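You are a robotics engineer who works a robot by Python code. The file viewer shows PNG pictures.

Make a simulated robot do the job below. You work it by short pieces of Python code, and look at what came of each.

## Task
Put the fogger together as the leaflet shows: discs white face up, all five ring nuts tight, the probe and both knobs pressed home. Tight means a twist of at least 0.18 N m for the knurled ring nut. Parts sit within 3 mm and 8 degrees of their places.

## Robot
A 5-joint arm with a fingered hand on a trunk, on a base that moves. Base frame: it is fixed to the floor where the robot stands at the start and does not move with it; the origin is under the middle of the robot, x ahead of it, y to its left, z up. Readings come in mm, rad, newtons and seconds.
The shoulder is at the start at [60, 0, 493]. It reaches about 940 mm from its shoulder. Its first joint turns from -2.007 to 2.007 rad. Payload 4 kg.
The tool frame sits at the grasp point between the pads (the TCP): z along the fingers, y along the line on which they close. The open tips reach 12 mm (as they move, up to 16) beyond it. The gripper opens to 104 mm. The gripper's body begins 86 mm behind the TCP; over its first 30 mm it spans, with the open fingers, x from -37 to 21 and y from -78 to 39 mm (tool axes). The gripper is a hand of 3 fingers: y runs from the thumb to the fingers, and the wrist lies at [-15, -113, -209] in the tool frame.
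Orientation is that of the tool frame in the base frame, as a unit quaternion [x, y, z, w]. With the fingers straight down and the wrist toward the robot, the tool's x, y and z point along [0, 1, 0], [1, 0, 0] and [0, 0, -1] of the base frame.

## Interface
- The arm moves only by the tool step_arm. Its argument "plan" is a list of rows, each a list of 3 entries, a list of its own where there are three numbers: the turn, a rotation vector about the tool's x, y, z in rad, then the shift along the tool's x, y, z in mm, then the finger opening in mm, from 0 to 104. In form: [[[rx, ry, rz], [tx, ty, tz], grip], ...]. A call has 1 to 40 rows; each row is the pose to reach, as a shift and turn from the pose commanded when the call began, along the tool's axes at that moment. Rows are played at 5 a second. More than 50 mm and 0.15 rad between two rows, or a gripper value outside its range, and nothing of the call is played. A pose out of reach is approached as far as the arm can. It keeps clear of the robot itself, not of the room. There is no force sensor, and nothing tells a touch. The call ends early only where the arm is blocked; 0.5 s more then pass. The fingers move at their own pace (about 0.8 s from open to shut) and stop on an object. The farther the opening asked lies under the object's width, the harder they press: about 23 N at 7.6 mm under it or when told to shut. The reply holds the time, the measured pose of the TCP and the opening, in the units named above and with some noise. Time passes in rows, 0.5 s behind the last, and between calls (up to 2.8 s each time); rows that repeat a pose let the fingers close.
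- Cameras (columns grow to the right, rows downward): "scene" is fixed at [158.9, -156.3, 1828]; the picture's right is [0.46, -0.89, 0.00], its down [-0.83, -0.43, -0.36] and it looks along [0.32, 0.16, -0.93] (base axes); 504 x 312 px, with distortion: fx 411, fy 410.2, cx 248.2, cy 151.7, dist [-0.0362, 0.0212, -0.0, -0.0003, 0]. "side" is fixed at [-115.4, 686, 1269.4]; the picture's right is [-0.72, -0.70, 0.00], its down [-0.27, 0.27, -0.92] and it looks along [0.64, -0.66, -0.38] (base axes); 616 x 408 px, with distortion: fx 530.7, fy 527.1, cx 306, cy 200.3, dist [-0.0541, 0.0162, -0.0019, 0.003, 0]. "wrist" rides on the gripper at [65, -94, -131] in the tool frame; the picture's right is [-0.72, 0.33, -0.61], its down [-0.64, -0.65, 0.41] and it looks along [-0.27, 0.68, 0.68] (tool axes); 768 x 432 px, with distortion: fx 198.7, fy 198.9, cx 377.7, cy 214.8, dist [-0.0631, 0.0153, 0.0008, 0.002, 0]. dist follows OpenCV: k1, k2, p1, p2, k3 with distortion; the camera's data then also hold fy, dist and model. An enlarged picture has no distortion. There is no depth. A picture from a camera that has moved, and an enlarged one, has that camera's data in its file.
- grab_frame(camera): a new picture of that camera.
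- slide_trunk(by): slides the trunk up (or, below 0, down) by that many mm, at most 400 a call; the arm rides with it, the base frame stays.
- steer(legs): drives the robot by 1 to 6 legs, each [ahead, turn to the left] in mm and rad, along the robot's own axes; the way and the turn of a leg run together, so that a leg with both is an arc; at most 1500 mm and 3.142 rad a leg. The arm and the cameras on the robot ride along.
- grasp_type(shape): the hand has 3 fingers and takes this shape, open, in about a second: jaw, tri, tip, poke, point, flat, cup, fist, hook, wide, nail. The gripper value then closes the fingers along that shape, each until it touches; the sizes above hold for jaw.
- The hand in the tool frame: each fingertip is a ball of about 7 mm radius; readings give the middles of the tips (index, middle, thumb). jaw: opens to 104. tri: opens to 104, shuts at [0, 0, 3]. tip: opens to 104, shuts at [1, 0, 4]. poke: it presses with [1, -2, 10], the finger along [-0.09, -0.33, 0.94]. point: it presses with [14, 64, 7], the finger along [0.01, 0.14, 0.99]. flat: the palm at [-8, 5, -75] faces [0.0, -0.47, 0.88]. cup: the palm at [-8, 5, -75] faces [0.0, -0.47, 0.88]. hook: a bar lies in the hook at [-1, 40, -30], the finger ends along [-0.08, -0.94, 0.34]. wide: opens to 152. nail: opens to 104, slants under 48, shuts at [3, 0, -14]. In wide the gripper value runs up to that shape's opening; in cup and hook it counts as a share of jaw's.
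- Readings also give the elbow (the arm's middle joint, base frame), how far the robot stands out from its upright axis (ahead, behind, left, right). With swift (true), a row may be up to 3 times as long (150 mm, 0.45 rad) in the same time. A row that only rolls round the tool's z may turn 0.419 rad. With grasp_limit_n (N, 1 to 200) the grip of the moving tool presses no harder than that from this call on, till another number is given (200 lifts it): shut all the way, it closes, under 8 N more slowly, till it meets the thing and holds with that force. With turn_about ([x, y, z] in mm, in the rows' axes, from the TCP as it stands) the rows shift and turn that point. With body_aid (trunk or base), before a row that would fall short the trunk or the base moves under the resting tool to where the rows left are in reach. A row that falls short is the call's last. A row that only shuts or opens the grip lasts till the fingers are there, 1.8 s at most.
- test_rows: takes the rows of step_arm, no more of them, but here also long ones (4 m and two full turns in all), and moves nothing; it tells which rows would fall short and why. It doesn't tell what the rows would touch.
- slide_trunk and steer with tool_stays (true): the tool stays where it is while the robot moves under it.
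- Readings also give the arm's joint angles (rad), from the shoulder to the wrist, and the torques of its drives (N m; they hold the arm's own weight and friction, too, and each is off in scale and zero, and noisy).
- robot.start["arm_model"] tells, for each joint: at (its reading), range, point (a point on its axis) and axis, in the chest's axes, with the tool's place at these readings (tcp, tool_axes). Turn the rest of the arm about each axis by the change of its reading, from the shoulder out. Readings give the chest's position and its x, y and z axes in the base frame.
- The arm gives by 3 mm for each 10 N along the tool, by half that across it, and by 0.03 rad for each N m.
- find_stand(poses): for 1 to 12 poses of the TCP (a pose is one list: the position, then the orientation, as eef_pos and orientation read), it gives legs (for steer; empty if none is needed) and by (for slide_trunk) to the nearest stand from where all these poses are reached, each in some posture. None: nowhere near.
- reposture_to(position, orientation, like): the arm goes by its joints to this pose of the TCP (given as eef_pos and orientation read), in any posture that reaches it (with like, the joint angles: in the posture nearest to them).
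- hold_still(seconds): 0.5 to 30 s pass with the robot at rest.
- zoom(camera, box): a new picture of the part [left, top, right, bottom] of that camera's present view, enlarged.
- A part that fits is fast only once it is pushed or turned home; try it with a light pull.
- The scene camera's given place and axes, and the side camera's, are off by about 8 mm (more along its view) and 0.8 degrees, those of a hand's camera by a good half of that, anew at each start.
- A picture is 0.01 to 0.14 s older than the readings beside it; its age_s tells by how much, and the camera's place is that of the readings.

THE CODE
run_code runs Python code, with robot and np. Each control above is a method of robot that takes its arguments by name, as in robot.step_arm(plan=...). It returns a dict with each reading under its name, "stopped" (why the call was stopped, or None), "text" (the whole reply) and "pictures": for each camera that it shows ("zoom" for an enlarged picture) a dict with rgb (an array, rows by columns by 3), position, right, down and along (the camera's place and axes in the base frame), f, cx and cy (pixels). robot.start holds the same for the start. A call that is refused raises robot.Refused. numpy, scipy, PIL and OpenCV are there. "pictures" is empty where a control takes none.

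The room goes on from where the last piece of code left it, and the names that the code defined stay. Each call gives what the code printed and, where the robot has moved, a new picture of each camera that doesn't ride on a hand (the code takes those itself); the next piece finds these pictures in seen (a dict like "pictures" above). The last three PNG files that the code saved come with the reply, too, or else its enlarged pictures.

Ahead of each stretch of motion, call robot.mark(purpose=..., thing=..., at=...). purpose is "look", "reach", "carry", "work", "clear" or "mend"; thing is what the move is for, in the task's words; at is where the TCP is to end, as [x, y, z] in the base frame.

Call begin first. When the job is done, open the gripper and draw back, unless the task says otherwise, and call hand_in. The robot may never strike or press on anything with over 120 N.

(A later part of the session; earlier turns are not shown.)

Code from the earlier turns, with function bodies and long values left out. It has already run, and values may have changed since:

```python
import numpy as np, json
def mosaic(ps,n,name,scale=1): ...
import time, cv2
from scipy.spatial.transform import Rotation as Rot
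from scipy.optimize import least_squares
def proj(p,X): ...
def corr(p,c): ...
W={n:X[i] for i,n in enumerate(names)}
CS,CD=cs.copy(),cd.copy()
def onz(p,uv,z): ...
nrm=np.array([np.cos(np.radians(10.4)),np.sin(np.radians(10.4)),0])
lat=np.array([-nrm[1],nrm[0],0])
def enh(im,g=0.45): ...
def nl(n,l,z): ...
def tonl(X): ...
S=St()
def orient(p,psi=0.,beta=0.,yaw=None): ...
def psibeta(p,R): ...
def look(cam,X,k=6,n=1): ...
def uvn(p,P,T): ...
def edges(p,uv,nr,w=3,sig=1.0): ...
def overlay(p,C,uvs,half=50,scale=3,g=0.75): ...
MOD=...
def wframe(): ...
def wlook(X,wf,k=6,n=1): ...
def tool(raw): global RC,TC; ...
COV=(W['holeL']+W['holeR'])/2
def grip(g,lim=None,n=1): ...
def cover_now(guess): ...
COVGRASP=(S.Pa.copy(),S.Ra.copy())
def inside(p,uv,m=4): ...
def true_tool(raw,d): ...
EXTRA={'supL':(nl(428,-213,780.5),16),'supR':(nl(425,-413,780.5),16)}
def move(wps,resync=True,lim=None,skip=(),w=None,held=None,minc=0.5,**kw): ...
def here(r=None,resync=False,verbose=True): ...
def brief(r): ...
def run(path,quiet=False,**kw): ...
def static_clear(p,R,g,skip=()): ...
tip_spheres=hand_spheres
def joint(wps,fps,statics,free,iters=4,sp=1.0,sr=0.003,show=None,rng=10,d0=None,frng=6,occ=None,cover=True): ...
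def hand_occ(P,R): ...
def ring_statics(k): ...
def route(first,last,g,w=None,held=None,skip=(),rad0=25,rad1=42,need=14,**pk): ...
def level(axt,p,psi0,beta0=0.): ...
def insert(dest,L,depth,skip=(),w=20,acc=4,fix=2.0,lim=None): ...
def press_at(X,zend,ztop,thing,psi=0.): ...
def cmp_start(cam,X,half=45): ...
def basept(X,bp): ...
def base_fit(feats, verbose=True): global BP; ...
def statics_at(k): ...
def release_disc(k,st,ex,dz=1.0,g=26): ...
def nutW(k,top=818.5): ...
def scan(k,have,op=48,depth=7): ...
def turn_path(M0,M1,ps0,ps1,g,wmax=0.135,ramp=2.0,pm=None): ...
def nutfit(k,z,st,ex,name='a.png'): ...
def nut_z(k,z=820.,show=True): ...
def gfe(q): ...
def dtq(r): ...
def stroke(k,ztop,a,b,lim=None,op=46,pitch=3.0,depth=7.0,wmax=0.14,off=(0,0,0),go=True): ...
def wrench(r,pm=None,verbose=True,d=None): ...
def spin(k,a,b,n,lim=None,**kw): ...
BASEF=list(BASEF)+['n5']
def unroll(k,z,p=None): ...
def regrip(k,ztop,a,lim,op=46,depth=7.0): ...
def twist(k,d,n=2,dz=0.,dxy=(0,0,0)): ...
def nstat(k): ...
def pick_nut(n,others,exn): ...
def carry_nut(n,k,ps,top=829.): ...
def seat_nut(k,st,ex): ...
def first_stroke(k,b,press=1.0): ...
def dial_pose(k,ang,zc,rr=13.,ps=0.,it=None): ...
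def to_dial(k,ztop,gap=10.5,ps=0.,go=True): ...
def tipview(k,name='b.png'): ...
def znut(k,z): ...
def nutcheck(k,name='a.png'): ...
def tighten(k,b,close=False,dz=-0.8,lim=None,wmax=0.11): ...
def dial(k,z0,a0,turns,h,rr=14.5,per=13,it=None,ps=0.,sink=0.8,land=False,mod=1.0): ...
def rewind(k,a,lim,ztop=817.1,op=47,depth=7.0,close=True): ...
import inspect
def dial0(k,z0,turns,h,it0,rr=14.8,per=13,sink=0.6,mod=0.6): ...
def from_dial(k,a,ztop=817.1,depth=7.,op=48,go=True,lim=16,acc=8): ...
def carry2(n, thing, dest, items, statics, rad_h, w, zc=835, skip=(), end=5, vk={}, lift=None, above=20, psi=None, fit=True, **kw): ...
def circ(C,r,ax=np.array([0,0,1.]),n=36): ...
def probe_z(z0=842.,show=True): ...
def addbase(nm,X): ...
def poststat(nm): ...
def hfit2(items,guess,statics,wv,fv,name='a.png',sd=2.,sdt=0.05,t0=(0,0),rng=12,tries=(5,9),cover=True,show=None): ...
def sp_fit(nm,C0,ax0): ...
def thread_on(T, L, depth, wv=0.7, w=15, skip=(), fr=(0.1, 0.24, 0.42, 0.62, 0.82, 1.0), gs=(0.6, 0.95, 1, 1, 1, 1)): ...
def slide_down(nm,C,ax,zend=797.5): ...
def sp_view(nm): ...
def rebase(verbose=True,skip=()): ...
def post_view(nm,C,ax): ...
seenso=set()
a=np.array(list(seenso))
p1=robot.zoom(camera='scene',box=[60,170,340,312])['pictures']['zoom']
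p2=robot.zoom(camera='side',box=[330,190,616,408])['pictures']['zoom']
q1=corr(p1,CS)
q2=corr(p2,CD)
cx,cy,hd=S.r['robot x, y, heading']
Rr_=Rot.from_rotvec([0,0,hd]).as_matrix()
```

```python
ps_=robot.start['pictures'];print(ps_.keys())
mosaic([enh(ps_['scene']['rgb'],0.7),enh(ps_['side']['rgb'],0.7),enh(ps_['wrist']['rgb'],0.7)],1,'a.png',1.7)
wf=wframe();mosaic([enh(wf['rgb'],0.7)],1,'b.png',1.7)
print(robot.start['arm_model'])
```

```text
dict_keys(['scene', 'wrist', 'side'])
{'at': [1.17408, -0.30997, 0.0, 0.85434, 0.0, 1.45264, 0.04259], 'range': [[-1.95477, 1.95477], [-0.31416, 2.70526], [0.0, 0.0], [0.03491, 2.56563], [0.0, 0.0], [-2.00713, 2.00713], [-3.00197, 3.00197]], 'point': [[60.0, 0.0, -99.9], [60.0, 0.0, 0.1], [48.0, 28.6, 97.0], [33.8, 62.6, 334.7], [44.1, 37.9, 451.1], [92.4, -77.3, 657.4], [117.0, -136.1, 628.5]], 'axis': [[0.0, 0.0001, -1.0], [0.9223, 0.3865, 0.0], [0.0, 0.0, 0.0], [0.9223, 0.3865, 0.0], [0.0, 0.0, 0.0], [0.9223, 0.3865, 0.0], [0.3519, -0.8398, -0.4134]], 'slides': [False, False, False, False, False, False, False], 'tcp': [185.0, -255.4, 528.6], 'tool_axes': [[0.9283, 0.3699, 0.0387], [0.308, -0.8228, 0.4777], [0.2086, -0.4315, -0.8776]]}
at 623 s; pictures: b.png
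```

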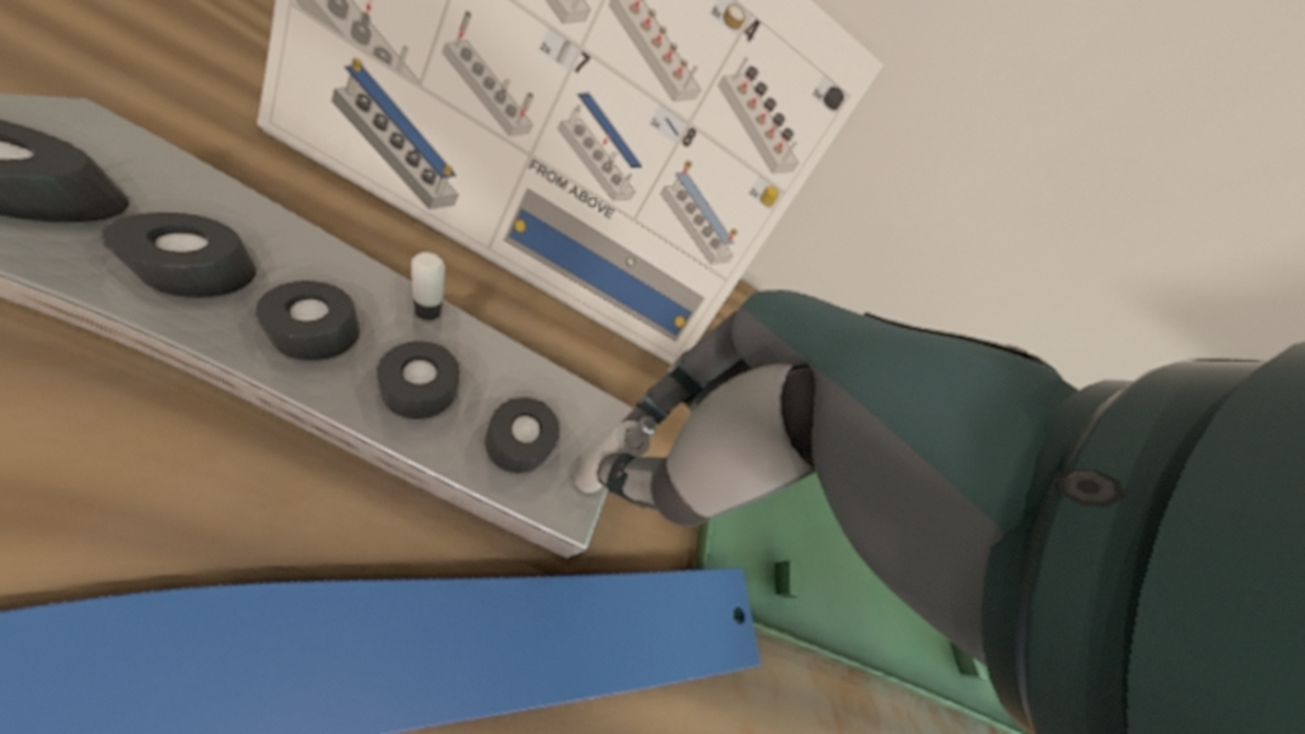

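```python
mosaic([enh(ps_['scene']['rgb'],0.7)],1,'c.png',2.2)
mosaic([enh(ps_['side']['rgb'],0.7)],1,'d.png',2)
```

```text
at 623 s; pictures: c.png, d.png
```

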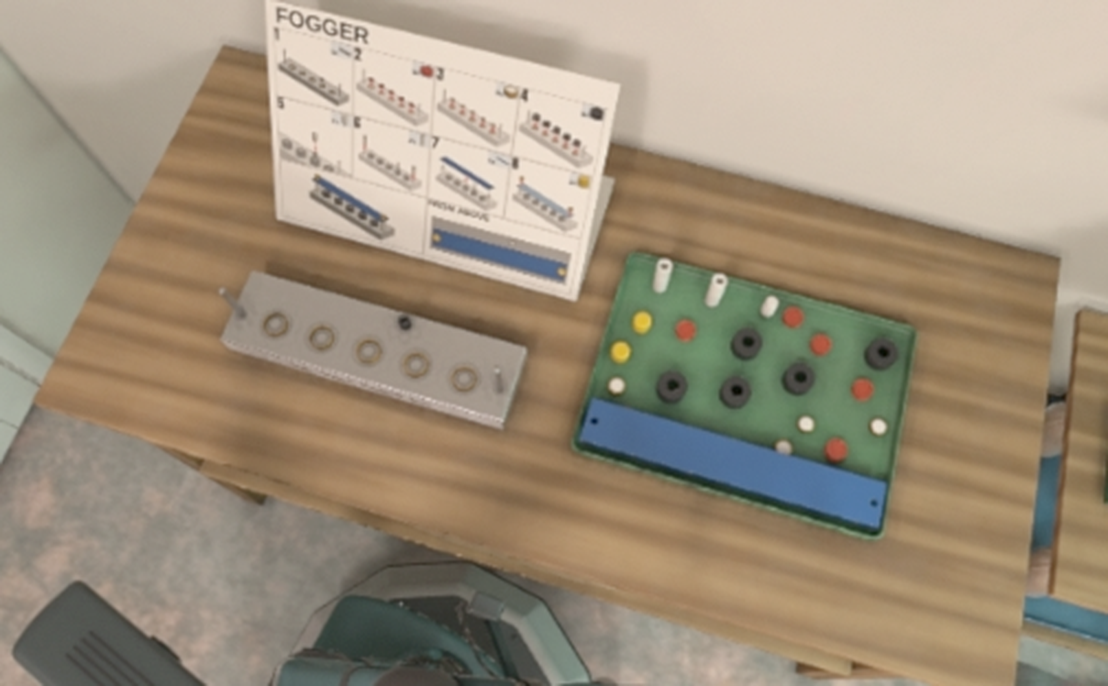

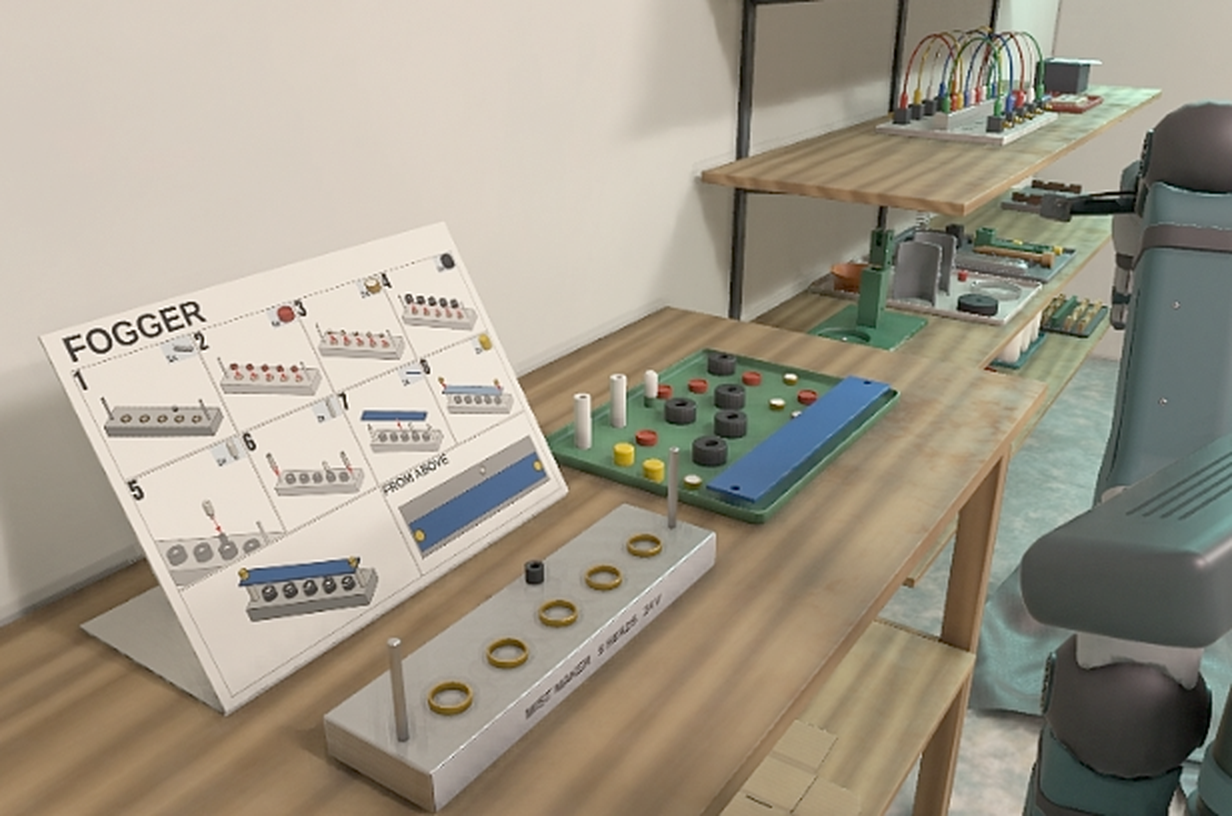

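```python
gL=nl(274.9,168.7,764.9);u=(nl(393.6,-159.8,778.3)-gL);u/=np.linalg.norm(u);gR=gL+340*u
HL,HR=cover_now([gL,gR])
print(MOD['hole'],COV)
mid=(HL+HR)/2;print('mid',tonl(mid),'COVGRASP',tonl(COVGRASP[0]),'mid in old grasp',COVGRASP[1].T@(mid-COVGRASP[0]))
for e in S.log[:12]: print(e[3]['time_s'],e[3]['width'],e[3]['fingertips'],e[3]['shape'],tonl(e[1]))
```

```text
[274.86 169.02 765.29] [0.98, 0.81] 0.22
[ 389.57 -150.33  782.23] [0.69, 0.9] 0.11
len 339.74641199482846 yaw 30.158628772503207 slope -2.853693046522347 mid in tool [  6.86 -98.74  81.44]
[('c', 4.8, 0, 'all')] [ 475.31 -231.13  784.29]
mid [332.21   9.34 773.76] COVGRASP [335.64  11.07 775.91] mid in old grasp [-0.45 -3.82  2.13]
0.0 103.8 [[6.2, 58.1, 2.5], [-10.8, 59.2, 4.1], [0.5, -58.9, 1.7]] jaw [ 134.98 -283.83 1022.9 ]
6.0 103.8 [[6.2, 58.1, 2.5], [-10.8, 59.2, 4.1], [0.5, -58.9, 1.7]] jaw [ 164.04 -297.8  1021.6 ]
8.1 68.0 [[5.4, 40.8, 3.4], [-11.1, 41.7, 3.9], [0.1, -40.2, 3.3]] jaw [ 318.   -313.07  880.  ]
16.2 68.5 [[6.1, 42.4, 3.7], [-10.5, 41.8, 4.5], [-0.9, -43.6, 2.1]] jaw [ 425.05 -313.3   815.2 ]
17.4 68.5 [[6.1, 42.4, 3.7], [-10.5, 41.8, 4.5], [-0.9, -43.6, 2.1]] jaw [ 425.78 -313.14  786.29]
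18.7 43.5 [[6.2, 28.1, 3.8], [-11.2, 30.7, 3.7], [-0.2, -30.4, 2.9]] jaw [ 425.78 -313.14  786.29]
19.8 43.8 [[4.5, 27.3, 3.6], [-11.6, 29.2, 3.9], [-0.4, -30.4, 2.7]] jaw [ 425.78 -313.14  816.29]
22.5 43.8 [[4.5, 27.3, 3.6], [-11.6, 29.2, 3.9], [-0.4, -30.4, 2.7]] jaw [ 269.   -185.91  832.  ]
24.3 42.9 [[6.2, 27.8, 4.6], [-11.6, 29.2, 3.9], [-1.1, -30.6, 2.9]] jaw [340.98  11.54 831.3 ]
26.0 42.7 [[6.2, 27.8, 4.6], [-11.6, 29.2, 3.9], [-0.8, -31.5, 2.3]] jaw [337.14  12.31 775.  ]
27.5 59.7 [[6.4, 37.4, 3.6], [-11.3, 35.6, 4.2], [0.0, -38.2, 3.1]] jaw [335.64  11.07 775.91]
30.1 60.7 [[6.4, 37.4, 3.6], [-10.1, 36.9, 4.0], [0.0, -38.2, 3.1]] jaw [ 470. -170.  865.]
at 623 s; pictures: 4073_zoom.png, 4074_zoom.png, 4075_zoom.png
```

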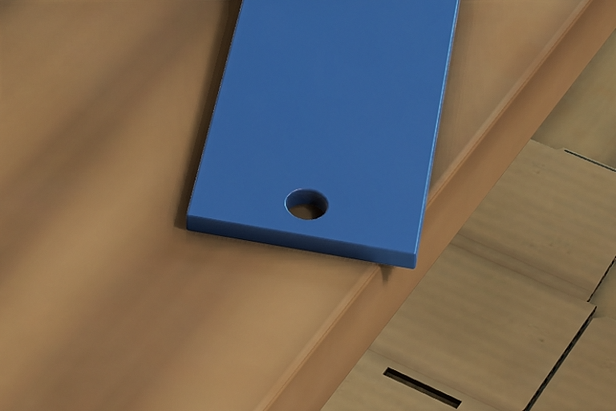

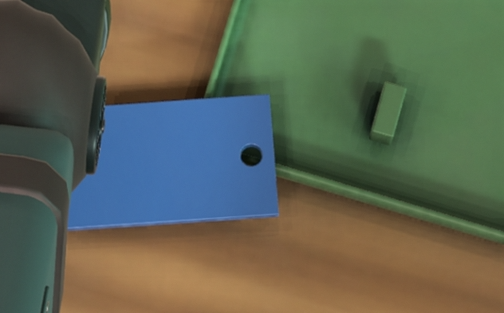

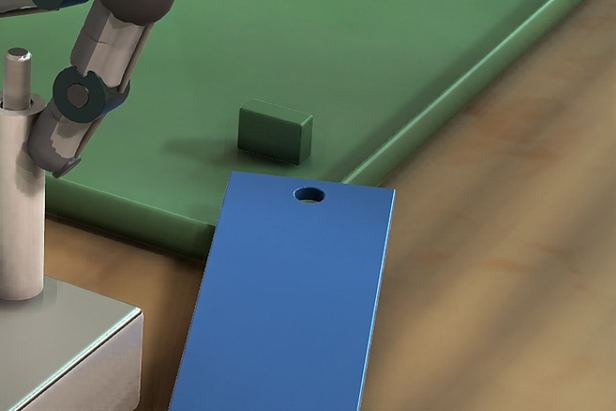

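```python
CD_=dict(L=361.,Wd=53.,T=4.,H=340.,r=4.8)
def cov_pts(C,R,cam,D):
    L,Wd,T,H,rh=D['L']/2,D['Wd']/2,D['T'],D['H']/2,D['r'];v=R.T@(np.array(cam)-C);P=[];Tn=[];K=[];N=[]
    for s in(1,-1):
        y=np.r_[np.linspace(-L+2,-L+60,24),np.linspace(-L+66,L-66,24),np.linspace(L-60,L-2,24)];z=-T if s*v[0]>Wd else 0
        P.append(np.c_[np.full(len(y),s*Wd),y,np.full(len(y),z)]);Tn.append(np.tile([0,1,0.],(len(y),1)));K+=[0]*len(y);N.append(np.tile([-s*4.,0,-z],(len(y),1)))
        x=np.linspace(-Wd+2,Wd-2,24);z=-T if s*v[1]>L else 0
        P.append(np.c_[x,np.full(24,s*L),np.full(24,z)]);Tn.append(np.tile([1,0,0.],(24,1)));K+=[1]*24;N.append(np.tile([0,-s*3.,-z],(24,1)))
        a=np.linspace(0,2*np.pi,30,endpoint=False);e=np.c_[np.cos(a),np.sin(a),0*a]
        P.append(rh*e+[0,s*H,0]);Tn.append(np.c_[-e[:,1],e[:,0],0*a]);K+=[2]*30;N.append(2.2*e)
    P,Tn,N=np.vstack(P),np.vstack(Tn),np.vstack(N);return C+P@R.T,Tn@R.T,np.array(K),C+(P+N)@R.T
def isblue(p,uv):
    im=p['rgb'].astype(float);u=np.clip(np.round(uv).astype(int),0,[im.shape[1]-1,im.shape[0]-1]);c=im[u[:,1],u[:,0]]
    return (c[:,2]>1.35*c[:,0])&(c[:,2]>1.12*c[:,1])
def blue_pic(p):
    im=cv2.GaussianBlur(p['rgb'].astype(np.float32),(0,0),0.6);b=np.clip(im[...,2]-im[...,0],-20,200)
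    q=dict(p);q={k:v for k,v in p.items() if k in('position','right','down','along','f','fy','cx','cy','dist')};q['rgb']=np.clip(np.dstack([b,b,b])*2+40,0,255).astype(np.uint8);return q
def cov_fit(C,R,pics,free=(),D=None,ws=(22,12,6,3.5,2.5),name='a.png',holes=True,prior=(30,0.2),sc=1.0):
    D=dict(D or CD_);v=np.zeros(6+len(free));bp=[blue_pic(p) for p in pics]
    def pose(v): return C+v[:3],Rot.from_rotvec(v[3:6]/100).as_matrix()@R,{**D,**{k:D[k]+v[6+i] for i,k in enumerate(free)}}
    for it,w in enumerate(ws):
        E=[];c,r_,d=pose(v)
        for p,b in zip(pics,bp):
            P,T,K,N=cov_pts(c,r_,p['position'],d);ok=((P-p['position'])@p['along']>20);ok[ok]=inside(p,proj(p,P[ok]),6)
            if w>4 or not holes: ok&=K<2
            if ok.sum()<5: E.append(None);continue
            uv,nr=uvn(p,P[ok],T[ok]);e,wt=edges(b,uv,nr,w,1.0 if w<7 else 2.0);h=K[ok]==2
            if h.any(): e[h],wt[h]=edges(p,uv[h],nr[h],w)
            wt=wt*isblue(p,proj(p,N[ok])+(e-uv));E.append((ok,e,wt,nr))
        def f(v,det=False):
            c,r_,d=pose(v);out=[]
            for p,x in zip(pics,E):
                if x is None: continue
                ok,e,wt,nr=x;P=cov_pts(c,r_,p['position'],d)[0];out.append(((proj(p,P[ok])-e)*nr).sum(1)*wt)
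            if det: return out
            k=max(0.7,w/5);x=np.concatenate(out);return np.r_[np.sign(x)*k*np.sqrt(np.log1p((x/k)**2)),v[:3]/prior[0],v[3:6]/100/prior[1],v[6:]/2]
        s=least_squares(f,v,max_nfev=15);v=s.x
    c,r_,d=pose(v);rr=f(v,True);ims=[]
    for p,x in zip(pics,E):
        im=enh(p['rgb'],0.75)
        if x is not None:
            for a,wt in zip(proj(p,cov_pts(c,r_,p['position'],d)[0][x[0]]),x[2]): cv2.circle(im,(int(a[0]*16),int(a[1]*16)),12,(255,255,0) if wt>.3 else (255,0,0),-1,cv2.LINE_AA,4)
        ims.append(im)
    if name: mosaic(ims,2,name,sc)
    ey=tonl(r_[:,1]*100)/100;ex=tonl(r_[:,0]*100)/100
    print('  cover mid',tonl(c),'yaw %.2f left-end-up %.2f far-side-up %.2f'%(np.degrees(np.arctan2(-(r_[:,1]@nrm),r_[:,1]@lat)),np.degrees(np.arcsin(r_[2,1])),np.degrees(np.arcsin(r_[2,0]))),{k:round(d[k],2) for k in free},'rms',[round(float(np.sqrt(np.mean(x**2))),2) for x in rr],'n',[int((x[2]>.3).sum()) for x in E if x is not None])
    return c,r_,d
def frame_from(L,Rr):
    ey=(L-Rr)/np.linalg.norm(L-Rr);ex=np.cross(ey,[0,0,1.]);ex/=np.linalg.norm(ex);return (L+Rr)/2,np.c_[ex,ey,np.cross(ex,ey)]
Cc,Rc=frame_from(HL,np.r_[HR[:2],780])
def cov_pics(C,R,n=2): return [look(cam,C+s*150*R[:,1],6,n) for s in(1,-1) for cam in('side','scene')]
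pics=cov_pics(Cc,Rc)
Cc,Rc,D=cov_fit(Cc,Rc,pics,free=('L','Wd','T','H','r'),sc=1.2)
print(tonl(Cc+170*Rc[:,1]),tonl(Cc-170*Rc[:,1]))
```

```text
cover mid [332.3    9.3  773.63] yaw 19.75 left-end-up -2.86 far-side-up 0.08 {'L': np.float64(360.13), 'Wd': np.float64(53.93), 'T': np.float64(4.45), 'H': np.float64(339.91), 'r': np.float64(4.74)} rms [0.4, 0.4, 0.48, 0.58] n [112, 118, 117, 106]
[274.93 169.1  765.16] [ 389.67 -150.5   782.1 ]
at 623 s; pictures: a.png
```

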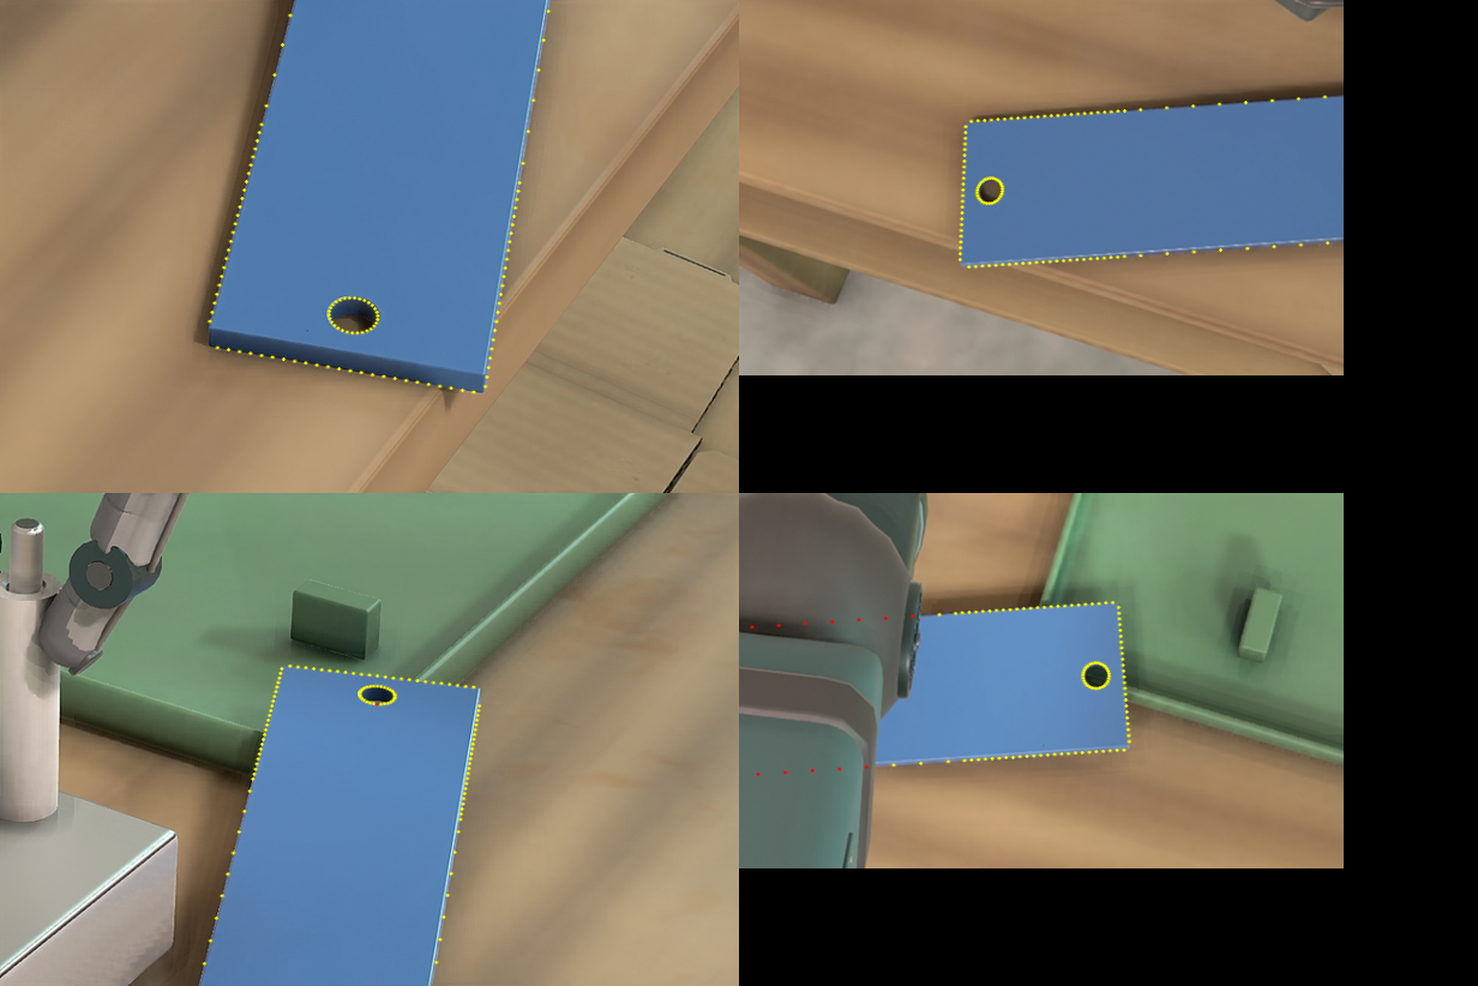

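```python
CD_=dict(L=360.1,Wd=53.9,T=4.3,H=340.,r=4.75)
def jaw_spheres(w):
    h=(max(w,0)+14)/2;yi=34.3+(h-25)*.7;yp=40.7+(h-25)*.2;yt=-38-(h-27)*.7
    ch=[]
    for nm,x,x2 in(('index',6,8),('middle',-11,-12)):
        ch+=[(nm,[((x,h,4),7),((x,yi,-8),7),((x,yp,-33),8),((x2,32,-77),12)]),(nm,[((x-3.5,yi,-8),6.5),((x+3.5,yi,-8),6.5)]),(nm,[((x-3.5,yp,-33),7.5),((x+3.5,yp,-33),7.5)])]
    ch+=[('thumb',[((0,-h,3.5),8),((0,yt,-16),8.3),((0,-40-(h-27)*.3,-49),11.5),((0,-27,-70),18),((0,-20,-90),15)]),('thumb',[((-4,yt,-16),7.5),((4,yt,-16),7.5)]),
        ('palm',[((7,22,-82),15),((3,-50,-125),22)]),('palm',[((-14,22,-82),14),((-20,-50,-125),22)]),
        ('wrist',[((-15,-71,-153),45),((-15,-113,-209),52)]),('camera',[((68,-100,-138),24),((25,-100,-175),14)])]
    C=[];r=[];L=[]
    for nm,c in ch:
        for (a,ra),(b,rb) in zip(c[:-1],c[1:]):
            for t in np.linspace(0,1,6): C.append(np.array(a)*(1-t)+np.array(b)*t);r.append(ra*(1-t)+rb*t);L.append(nm)
    return np.array(C),np.array(r),L
addbase('sp4',np.r_[W['postR'][:2],856.7])
for k in [k for k in EXTRA if k.startswith('cover')]: del EXTRA[k]
yawc=np.arctan2(Rc[1,0],Rc[0,0]);HOLDC=np.array([-2.0,0.,1.9])
p=Cc.copy()
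for i in range(5): R=orient(p,yaw=yawc);p=Cc-R@HOLDC
CG=(p,R);psc=psibeta(p,R)[0];print('grasp',tonl(p),np.degrees(psibeta(p,R)),'cover axes in tool',(R.T@Rc).round(3))
hand_spheres=jaw_spheres
print('jaw at grasp',static_clear(p,R,60),'jaw open at hover',static_clear(p+[0,0,47],R,104),static_clear(p+[0,0,47],R,104,('base',)))
hand_spheres=tip_spheres
hov=p+[0,0,47]
robot.mark(purpose='clear',thing='spacer',at=S.P.tolist())
grip(38,8)
robot.mark(purpose='reach',thing='cover',at=p.tolist())
up=S.P.copy();up[2]=900;m=hov+0.3*(up-hov);m[2]=897
r=move([(up,S.psi,0,38),(m,psc*0.7+0.3*S.psi,0,38),(hov,psc,0,38)],resync=False,skip=('floor',),rad=[22,40,0],acc=10,minc=2);S.psi=psc
r=robot.grasp_type(shape='jaw');S.grip=104;S.r=r;hand_spheres=jaw_spheres;brief(r)
rebase();sp_view('postR')
```

```text
grasp [331.62  11.2  775.51] [ 0.88 -0.  ] cover axes in tool [[-0.    1.    0.04]
 [ 1.    0.   -0.  ]
 [-0.    0.04 -1.  ]]
jaw at grasp ('base', 10.0, 'middle', 99) jaw open at hover ('n5', 11.2, 'middle', 99) ('n5', 11.2, 'middle', 99)
t 624.2 stop None w 37.2 tips [-0.2, 25.2, 4.6] [0.0, -28.1, 3.6] q [1.059, 0.052, 2.142, 0.279, 0.344] tq [-0.2, -6.67, -10.0, -0.49, 0.02] z 893.3
  read nl [428.51 -24.63 851.41] dP(nl) [-1.07  0.08  1.93] dR(nl mrad) [-0.65  6.53 -3.39]
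  clearance [('sp4', (5.6, 'thumb', 0)), ('postR', (8.9, 'middle', 0)), ('n5', (35.5, 'thumb', 0)), ('base', (35.5, 'index', 9))]
t 626.6 stop None w 37.3 tips [-0.2, 25.2, 4.6] [0.0, -28.1, 3.6] q [0.902, -0.117, 2.393, 0.22, -0.017] tq [-0.59, -4.34, -9.33, -0.47, 0.06] z 893.3
  read nl [331.3    9.76 823.92] dP(nl) [-0.32 -1.44  1.41] dR(nl mrad) [ 1.61 -0.31 -3.27]
t 627.5 stop None w 92.1 tips [6.5, 57.1, 3.6] [-0.4, -57.8, 1.0] q [0.902, -0.117, 2.391, 0.222, -0.017] tq [-0.24, -4.63, -9.43, -0.5, 0.04] z 893.3
base shift nl [2.2  2.84] yaw deg -1.793 change [ 0.01 -0.01] 0.014 14 rms 0.43
at 635 s; pictures: scene, side, b.png
```

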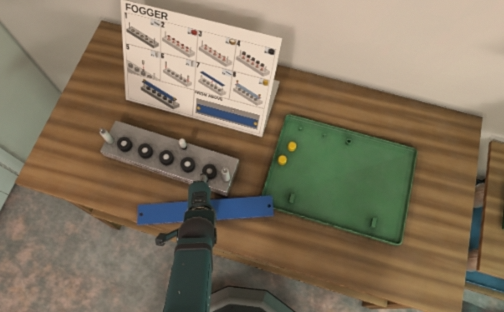

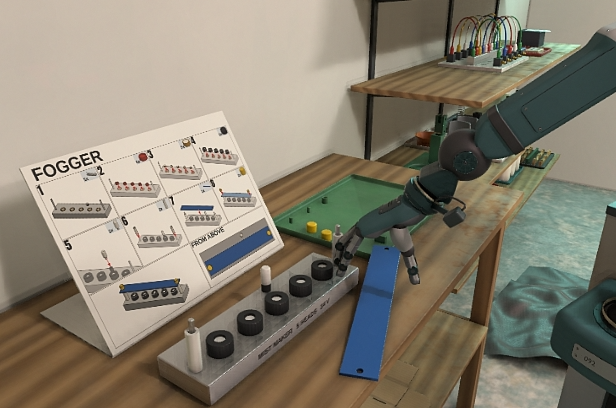

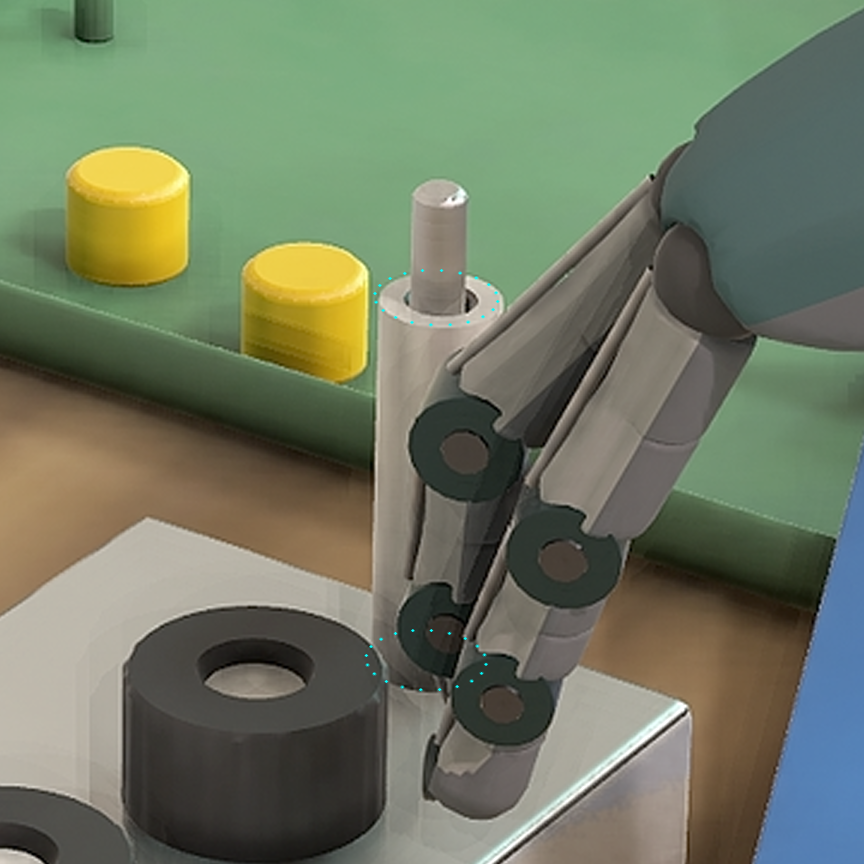

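```python
print(S.r['fingertips'],S.r['text'])
Xf=S.P+S.R@np.array([-3,45,-20.])
wf=wframe()
mosaic([look('side',Xf,5,2),wlook(Xf,wf,3,2),look('scene',Xf,6,2)],2,'a.png',1.2)
```

```text
[[6.5, 57.1, 3.6], [-10.5, 55.3, 3.4], [-0.4, -57.8, 1.0]] time_s: 627.5
eef_pos: [323.9, 68.7, 823.3]
orientation: [0.501, 0.866, -0.002, 0.005]
width: 92.1
shape: jaw
fingertips: [[6.5, 57.1, 3.6], [-10.5, 55.3, 3.4], [-0.4, -57.8, 1.0]]
joint angles: [0.902, -0.117, 0.0, 2.391, 0.0, 0.222, -0.017]
joint torques: [-0.24, -4.63, 0.01, -9.43, 0.03, -0.5, 0.04]
elbow: [-23.7, -140.0, 1235.2]
trunk travel left (down, up): [-406.0, 584.0]
robot x, y, heading: [-32.2, -199.4, 1.415]
stands out: [375.0, 286.0, 326.0, 380.0]
chest position: [-31.4, -198.0, 893.3]
chest axes: [[0.16, 0.9871, 0.0], [-0.9871, 0.16, 0.0], [0.0, 0.0, 1.0]]
at 638 s; pictures: a.png
```

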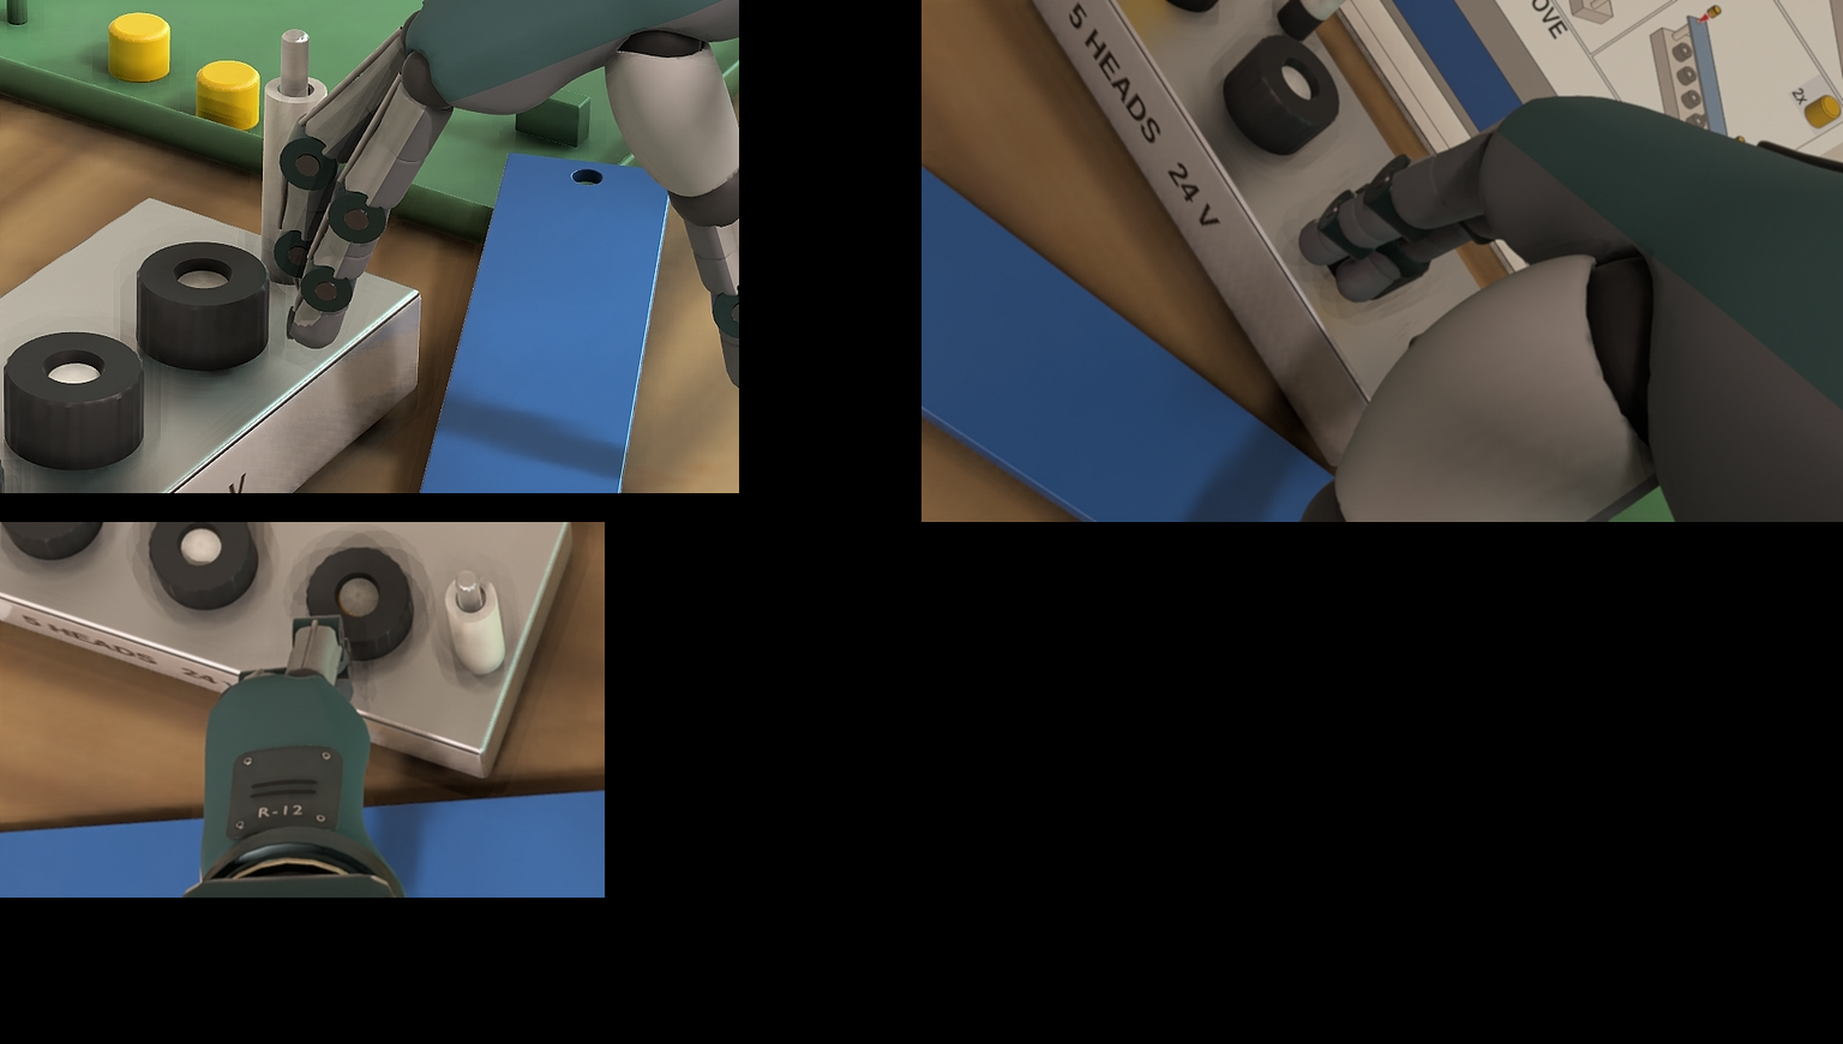

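```python
p,R=CG
S.P=S.P+0.5*np.array([*(S.Pa-S.P)[:2],0])
path=[(p+[0,0,d],R.copy(),59) for d in(46,42,35,27,22,20)]
r=run(path,grasp_limit_n=15);here(r);print(r['fingertips'])
wf=wframe();Pr,Rr=tool(wf['raw']);sh=[]
st=[(MOD['nut'],W['n%d'%k]) for k in(3,4,5)]
def tool_from(st,k=5):
    wf=wframe();Pr,Rr=tool(wf['raw']);sh=[]
    d,_,Q=joint([wlook(X-[0,0,8],wf,k,2) for _,X in st],[],st,[],show=sh,d0=np.r_[0,0,0,0.75*(S.P-Pr)],rng=12,occ=hand_occ(Pr,Rr));P,R=true_tool(wf['raw'],d);S.Pv,S.Rv=P,R
    print('  tool-cmd',tonl(P-S.P),'dR',tonl(1e3*Rot.from_matrix(R@S.R.T).as_rotvec()),Q);return sh
sh=tool_from(st[:2])
print('cover mid in tool',S.Rv.T@(Cc-S.Pv))
Xf=S.Pv+S.Rv@np.array([-3,30,-10.]);q=look('side',Xf,6,3)
pts=[S.Pv+S.Rv@np.array([-17.5,y,z]) for y in(40,45,50,55,60) for z in(-10,-20)]+[W['bFR']+t*(W['bFL']-W['bFR'])+[0,0,1.6] for t in np.linspace(0,0.3,16)]
pts2=[S.Pv+S.Rv@np.array([-4.5,y,z]) for y in(40,45,50,55,60) for z in(-5,-10,-15)]
mosaic([overlay(q,Xf,proj(q,np.array(pts2+pts[10:])),170,3,0.7)],1,'a.png')
mosaic([wlook(Xf,wframe(),4,2)],1,'b.png',1.4)
```

```text
t 641.5 stop None w 58.2 tips [5.4, 35.3, 3.6] [0.3, -37.1, 3.3] q [0.897, -0.058, 2.426, 0.127, -0.021] tq [-0.29, -4.9, -8.67, -0.54, 0.05] z 893.3
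  read nl [332.05  12.14 795.86] dP(nl) [0.44 0.94 0.35] dR(nl mrad) [0.62 0.19 2.8 ]
[[5.4, 35.3, 3.6], [-11.1, 37.3, 4.4], [0.3, -37.1, 3.3]]
  tool-cmd [0.2  1.31 0.76] dR [4.02 0.96 5.11] {(0, 0): 0.84, (0, 1): 0.76, (1, 1): 0.79}
cover mid in tool [-3.01 -0.65 22.66]
at 642 s; pictures: scene, side, a.png, b.png
```

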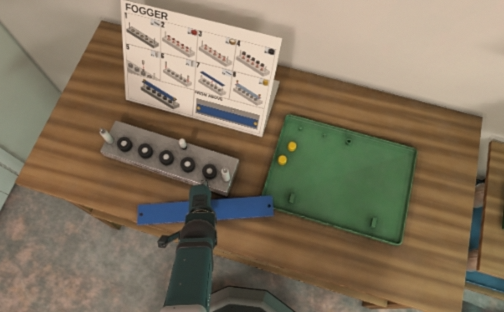

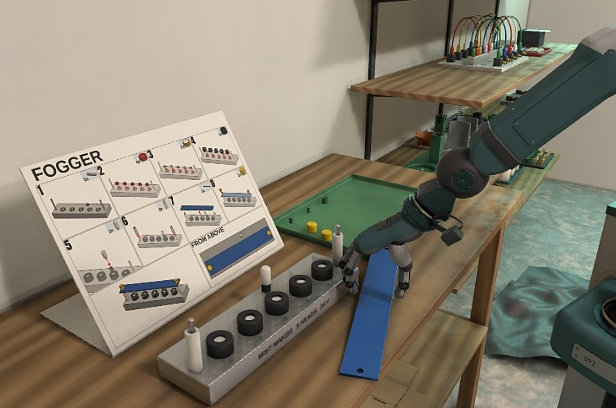

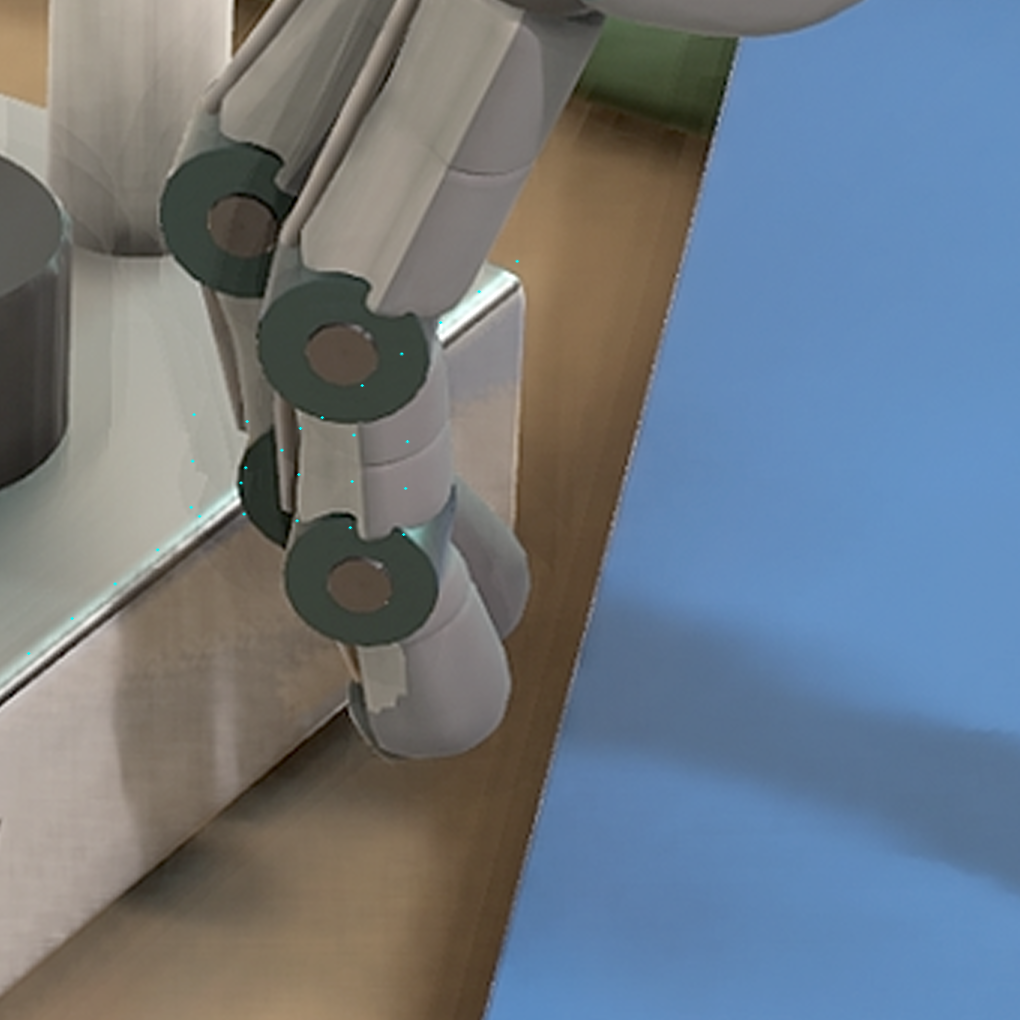

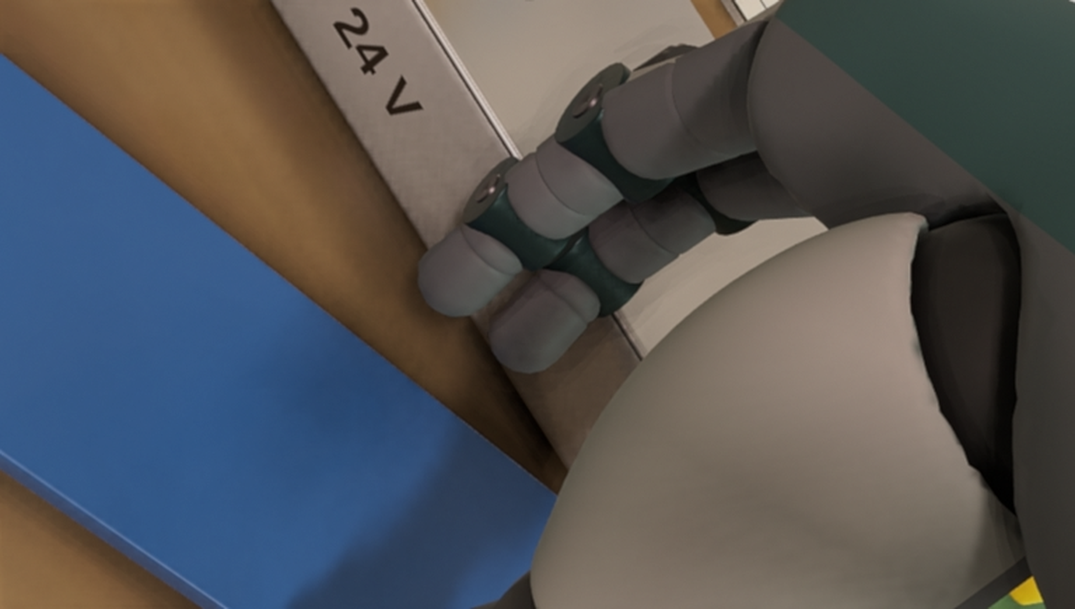

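```python
S.P=S.P+0.7*(S.Pv-S.P)
HOLDC=np.array([-2.2,0.3,1.9]);be=np.radians(-1.5)
p=Cc.copy()
for i in range(5): R=orient(p,0,be,yaw=yawc-0.003);p=Cc-R@HOLDC
CG=(p,R);dz=S.P[2]-p[2]
path=[(p+[0,0,dz*f],R.copy(),59) for f in(0.88,0.66,0.42,0.2,0.06,0)]
r=run(path);here(r);wrench(r);print(r['fingertips']);S.psi,S.beta=psibeta(S.P,S.R)
sh=tool_from(st[:2]);print('cover mid in tool',S.Rv.T@(Cc-S.Pv))
Xf=S.Pv+S.Rv@np.array([0,0,-5.]);q=look('side',Xf,6,3)
mosaic([overlay(q,Xf,[],200,2.4,0.7)],1,'a.png')
mosaic([wlook(Xf,wframe(),4,2)],1,'b.png',1.3)
```

```text
t 642.9 stop None w 57.7 tips [5.4, 35.3, 3.6] [0.3, -37.1, 3.3] q [0.901, -0.017, 2.468, 0.023, -0.017] tq [0.13, -5.07, -8.39, -0.62, 0.02] z 893.3
  read nl [330.99  10.48 777.48] dP(nl) [-0.24 -0.8   1.97] dR(nl mrad) [-1.69  0.18 -1.19]
  force on part nl [ 0.7 -0.7  0.1] twist cw 0.022 +- 0.038 tilt [-0.    0.02]
[[5.4, 35.3, 3.6], [-10.8, 36.0, 3.6], [0.3, -37.1, 3.3]]
  tool-cmd [-0.43 -0.15  1.18] dR [1.4  1.59 0.93] {(0, 0): 0.89, (0, 1): 0.86, (1, 1): 0.82}
cover mid in tool [-2.2   0.73  3.09]
at 643 s; pictures: scene, side, a.png, b.png
```

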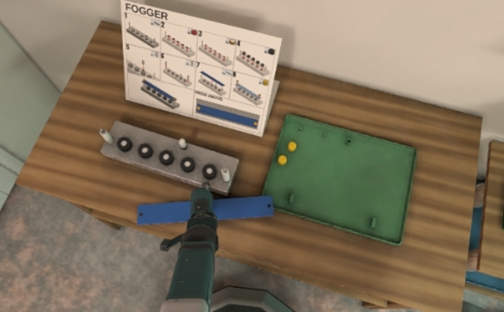

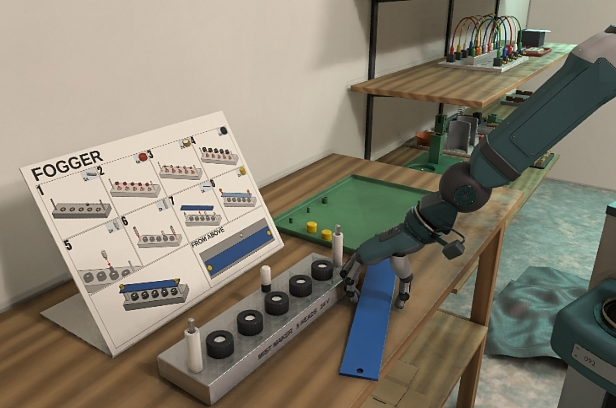

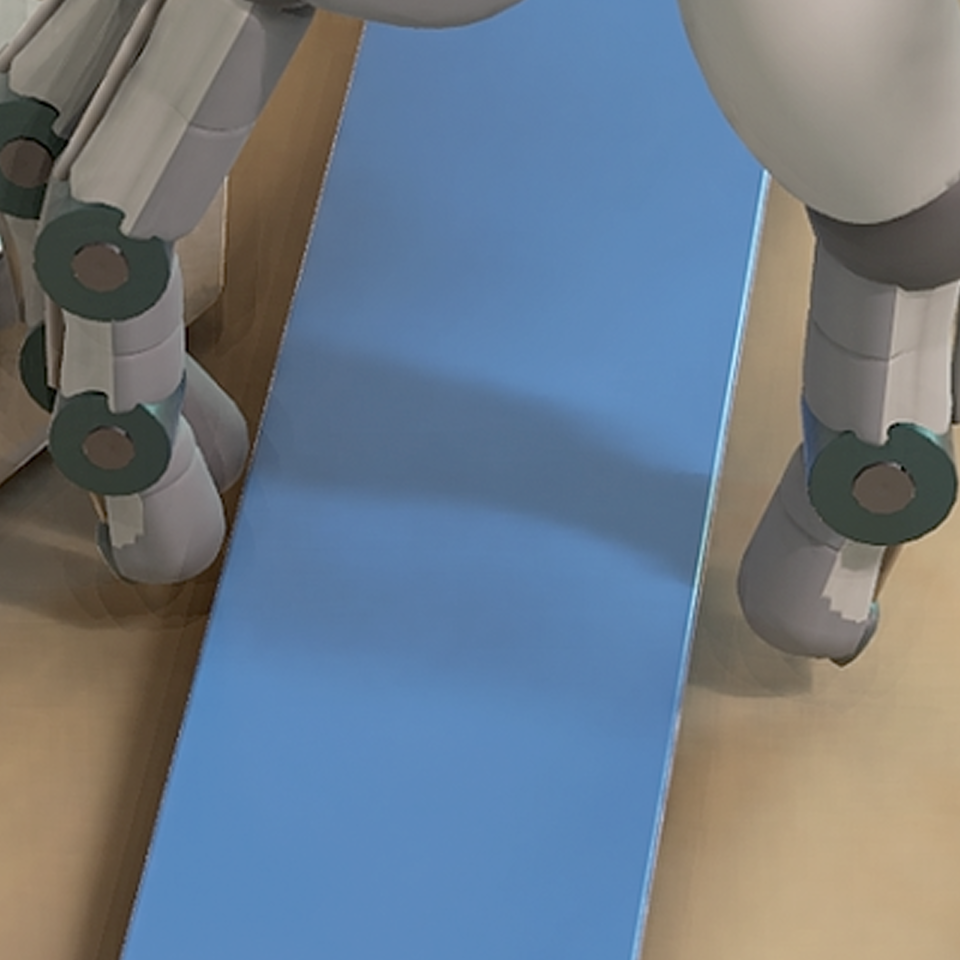

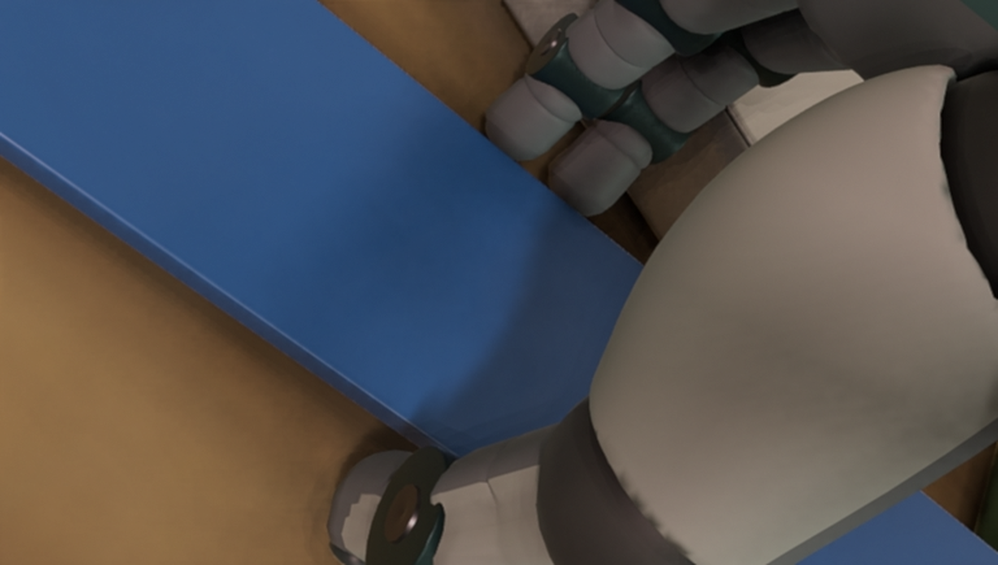

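```python
p=S.P-[0,0,1.6]
r=run([(p,S.R.copy(),59),(p,S.R.copy(),30),(p,S.R.copy(),30)],grasp_limit_n=15);here(r);wrench(r);print(r['fingertips'])
sh=tool_from(st[:2])
C2,R2,_=cov_fit(Cc,Rc,cov_pics(Cc,Rc),sc=0.9)
print('cover in tool',S.Rv.T@(C2-S.Pv),(S.Rv.T@R2).round(3))
mosaic([wlook(Xf,wframe(),4,2)],1,'b.png',1.1)
```

```text
t 644.1 stop None w 48.0 tips [5.9, 31.2, 4.3] [-0.2, -31.8, 2.6] q [0.901, -0.012, 2.468, 0.017, -0.016] tq [-0.25, -5.23, -8.61, -0.39, 0.03] z 893.3
  read nl [330.14  10.85 774.49] dP(nl) [-1.09 -0.42  0.58] dR(nl mrad) [-0.48  3.21 -0.02]
  force on part nl [-0.9 -0.4  1.2] twist cw 0.002 +- 0.038 tilt [ 0.   -0.02]
[[5.9, 31.2, 4.3], [-10.9, 31.9, 3.8], [-0.2, -31.8, 2.6]]
  tool-cmd [-0.19 -0.14  0.32] dR [1.89 4.7  2.2 ] {(0, 0): 0.89, (0, 1): 0.83, (1, 1): 0.8}
  cover mid [330.31   8.86 775.52] yaw 19.52 left-end-up -3.50 far-side-up 0.02 {} rms [0.41, 0.61, 0.21, 0.64] n [112, 117, 10, 116]
cover in tool [-1.89 -1.42 -1.32] [[-0.    1.    0.06]
 [ 1.    0.    0.02]
 [ 0.02  0.06 -1.  ]]
at 644 s; pictures: scene, side, a.png, b.png
```

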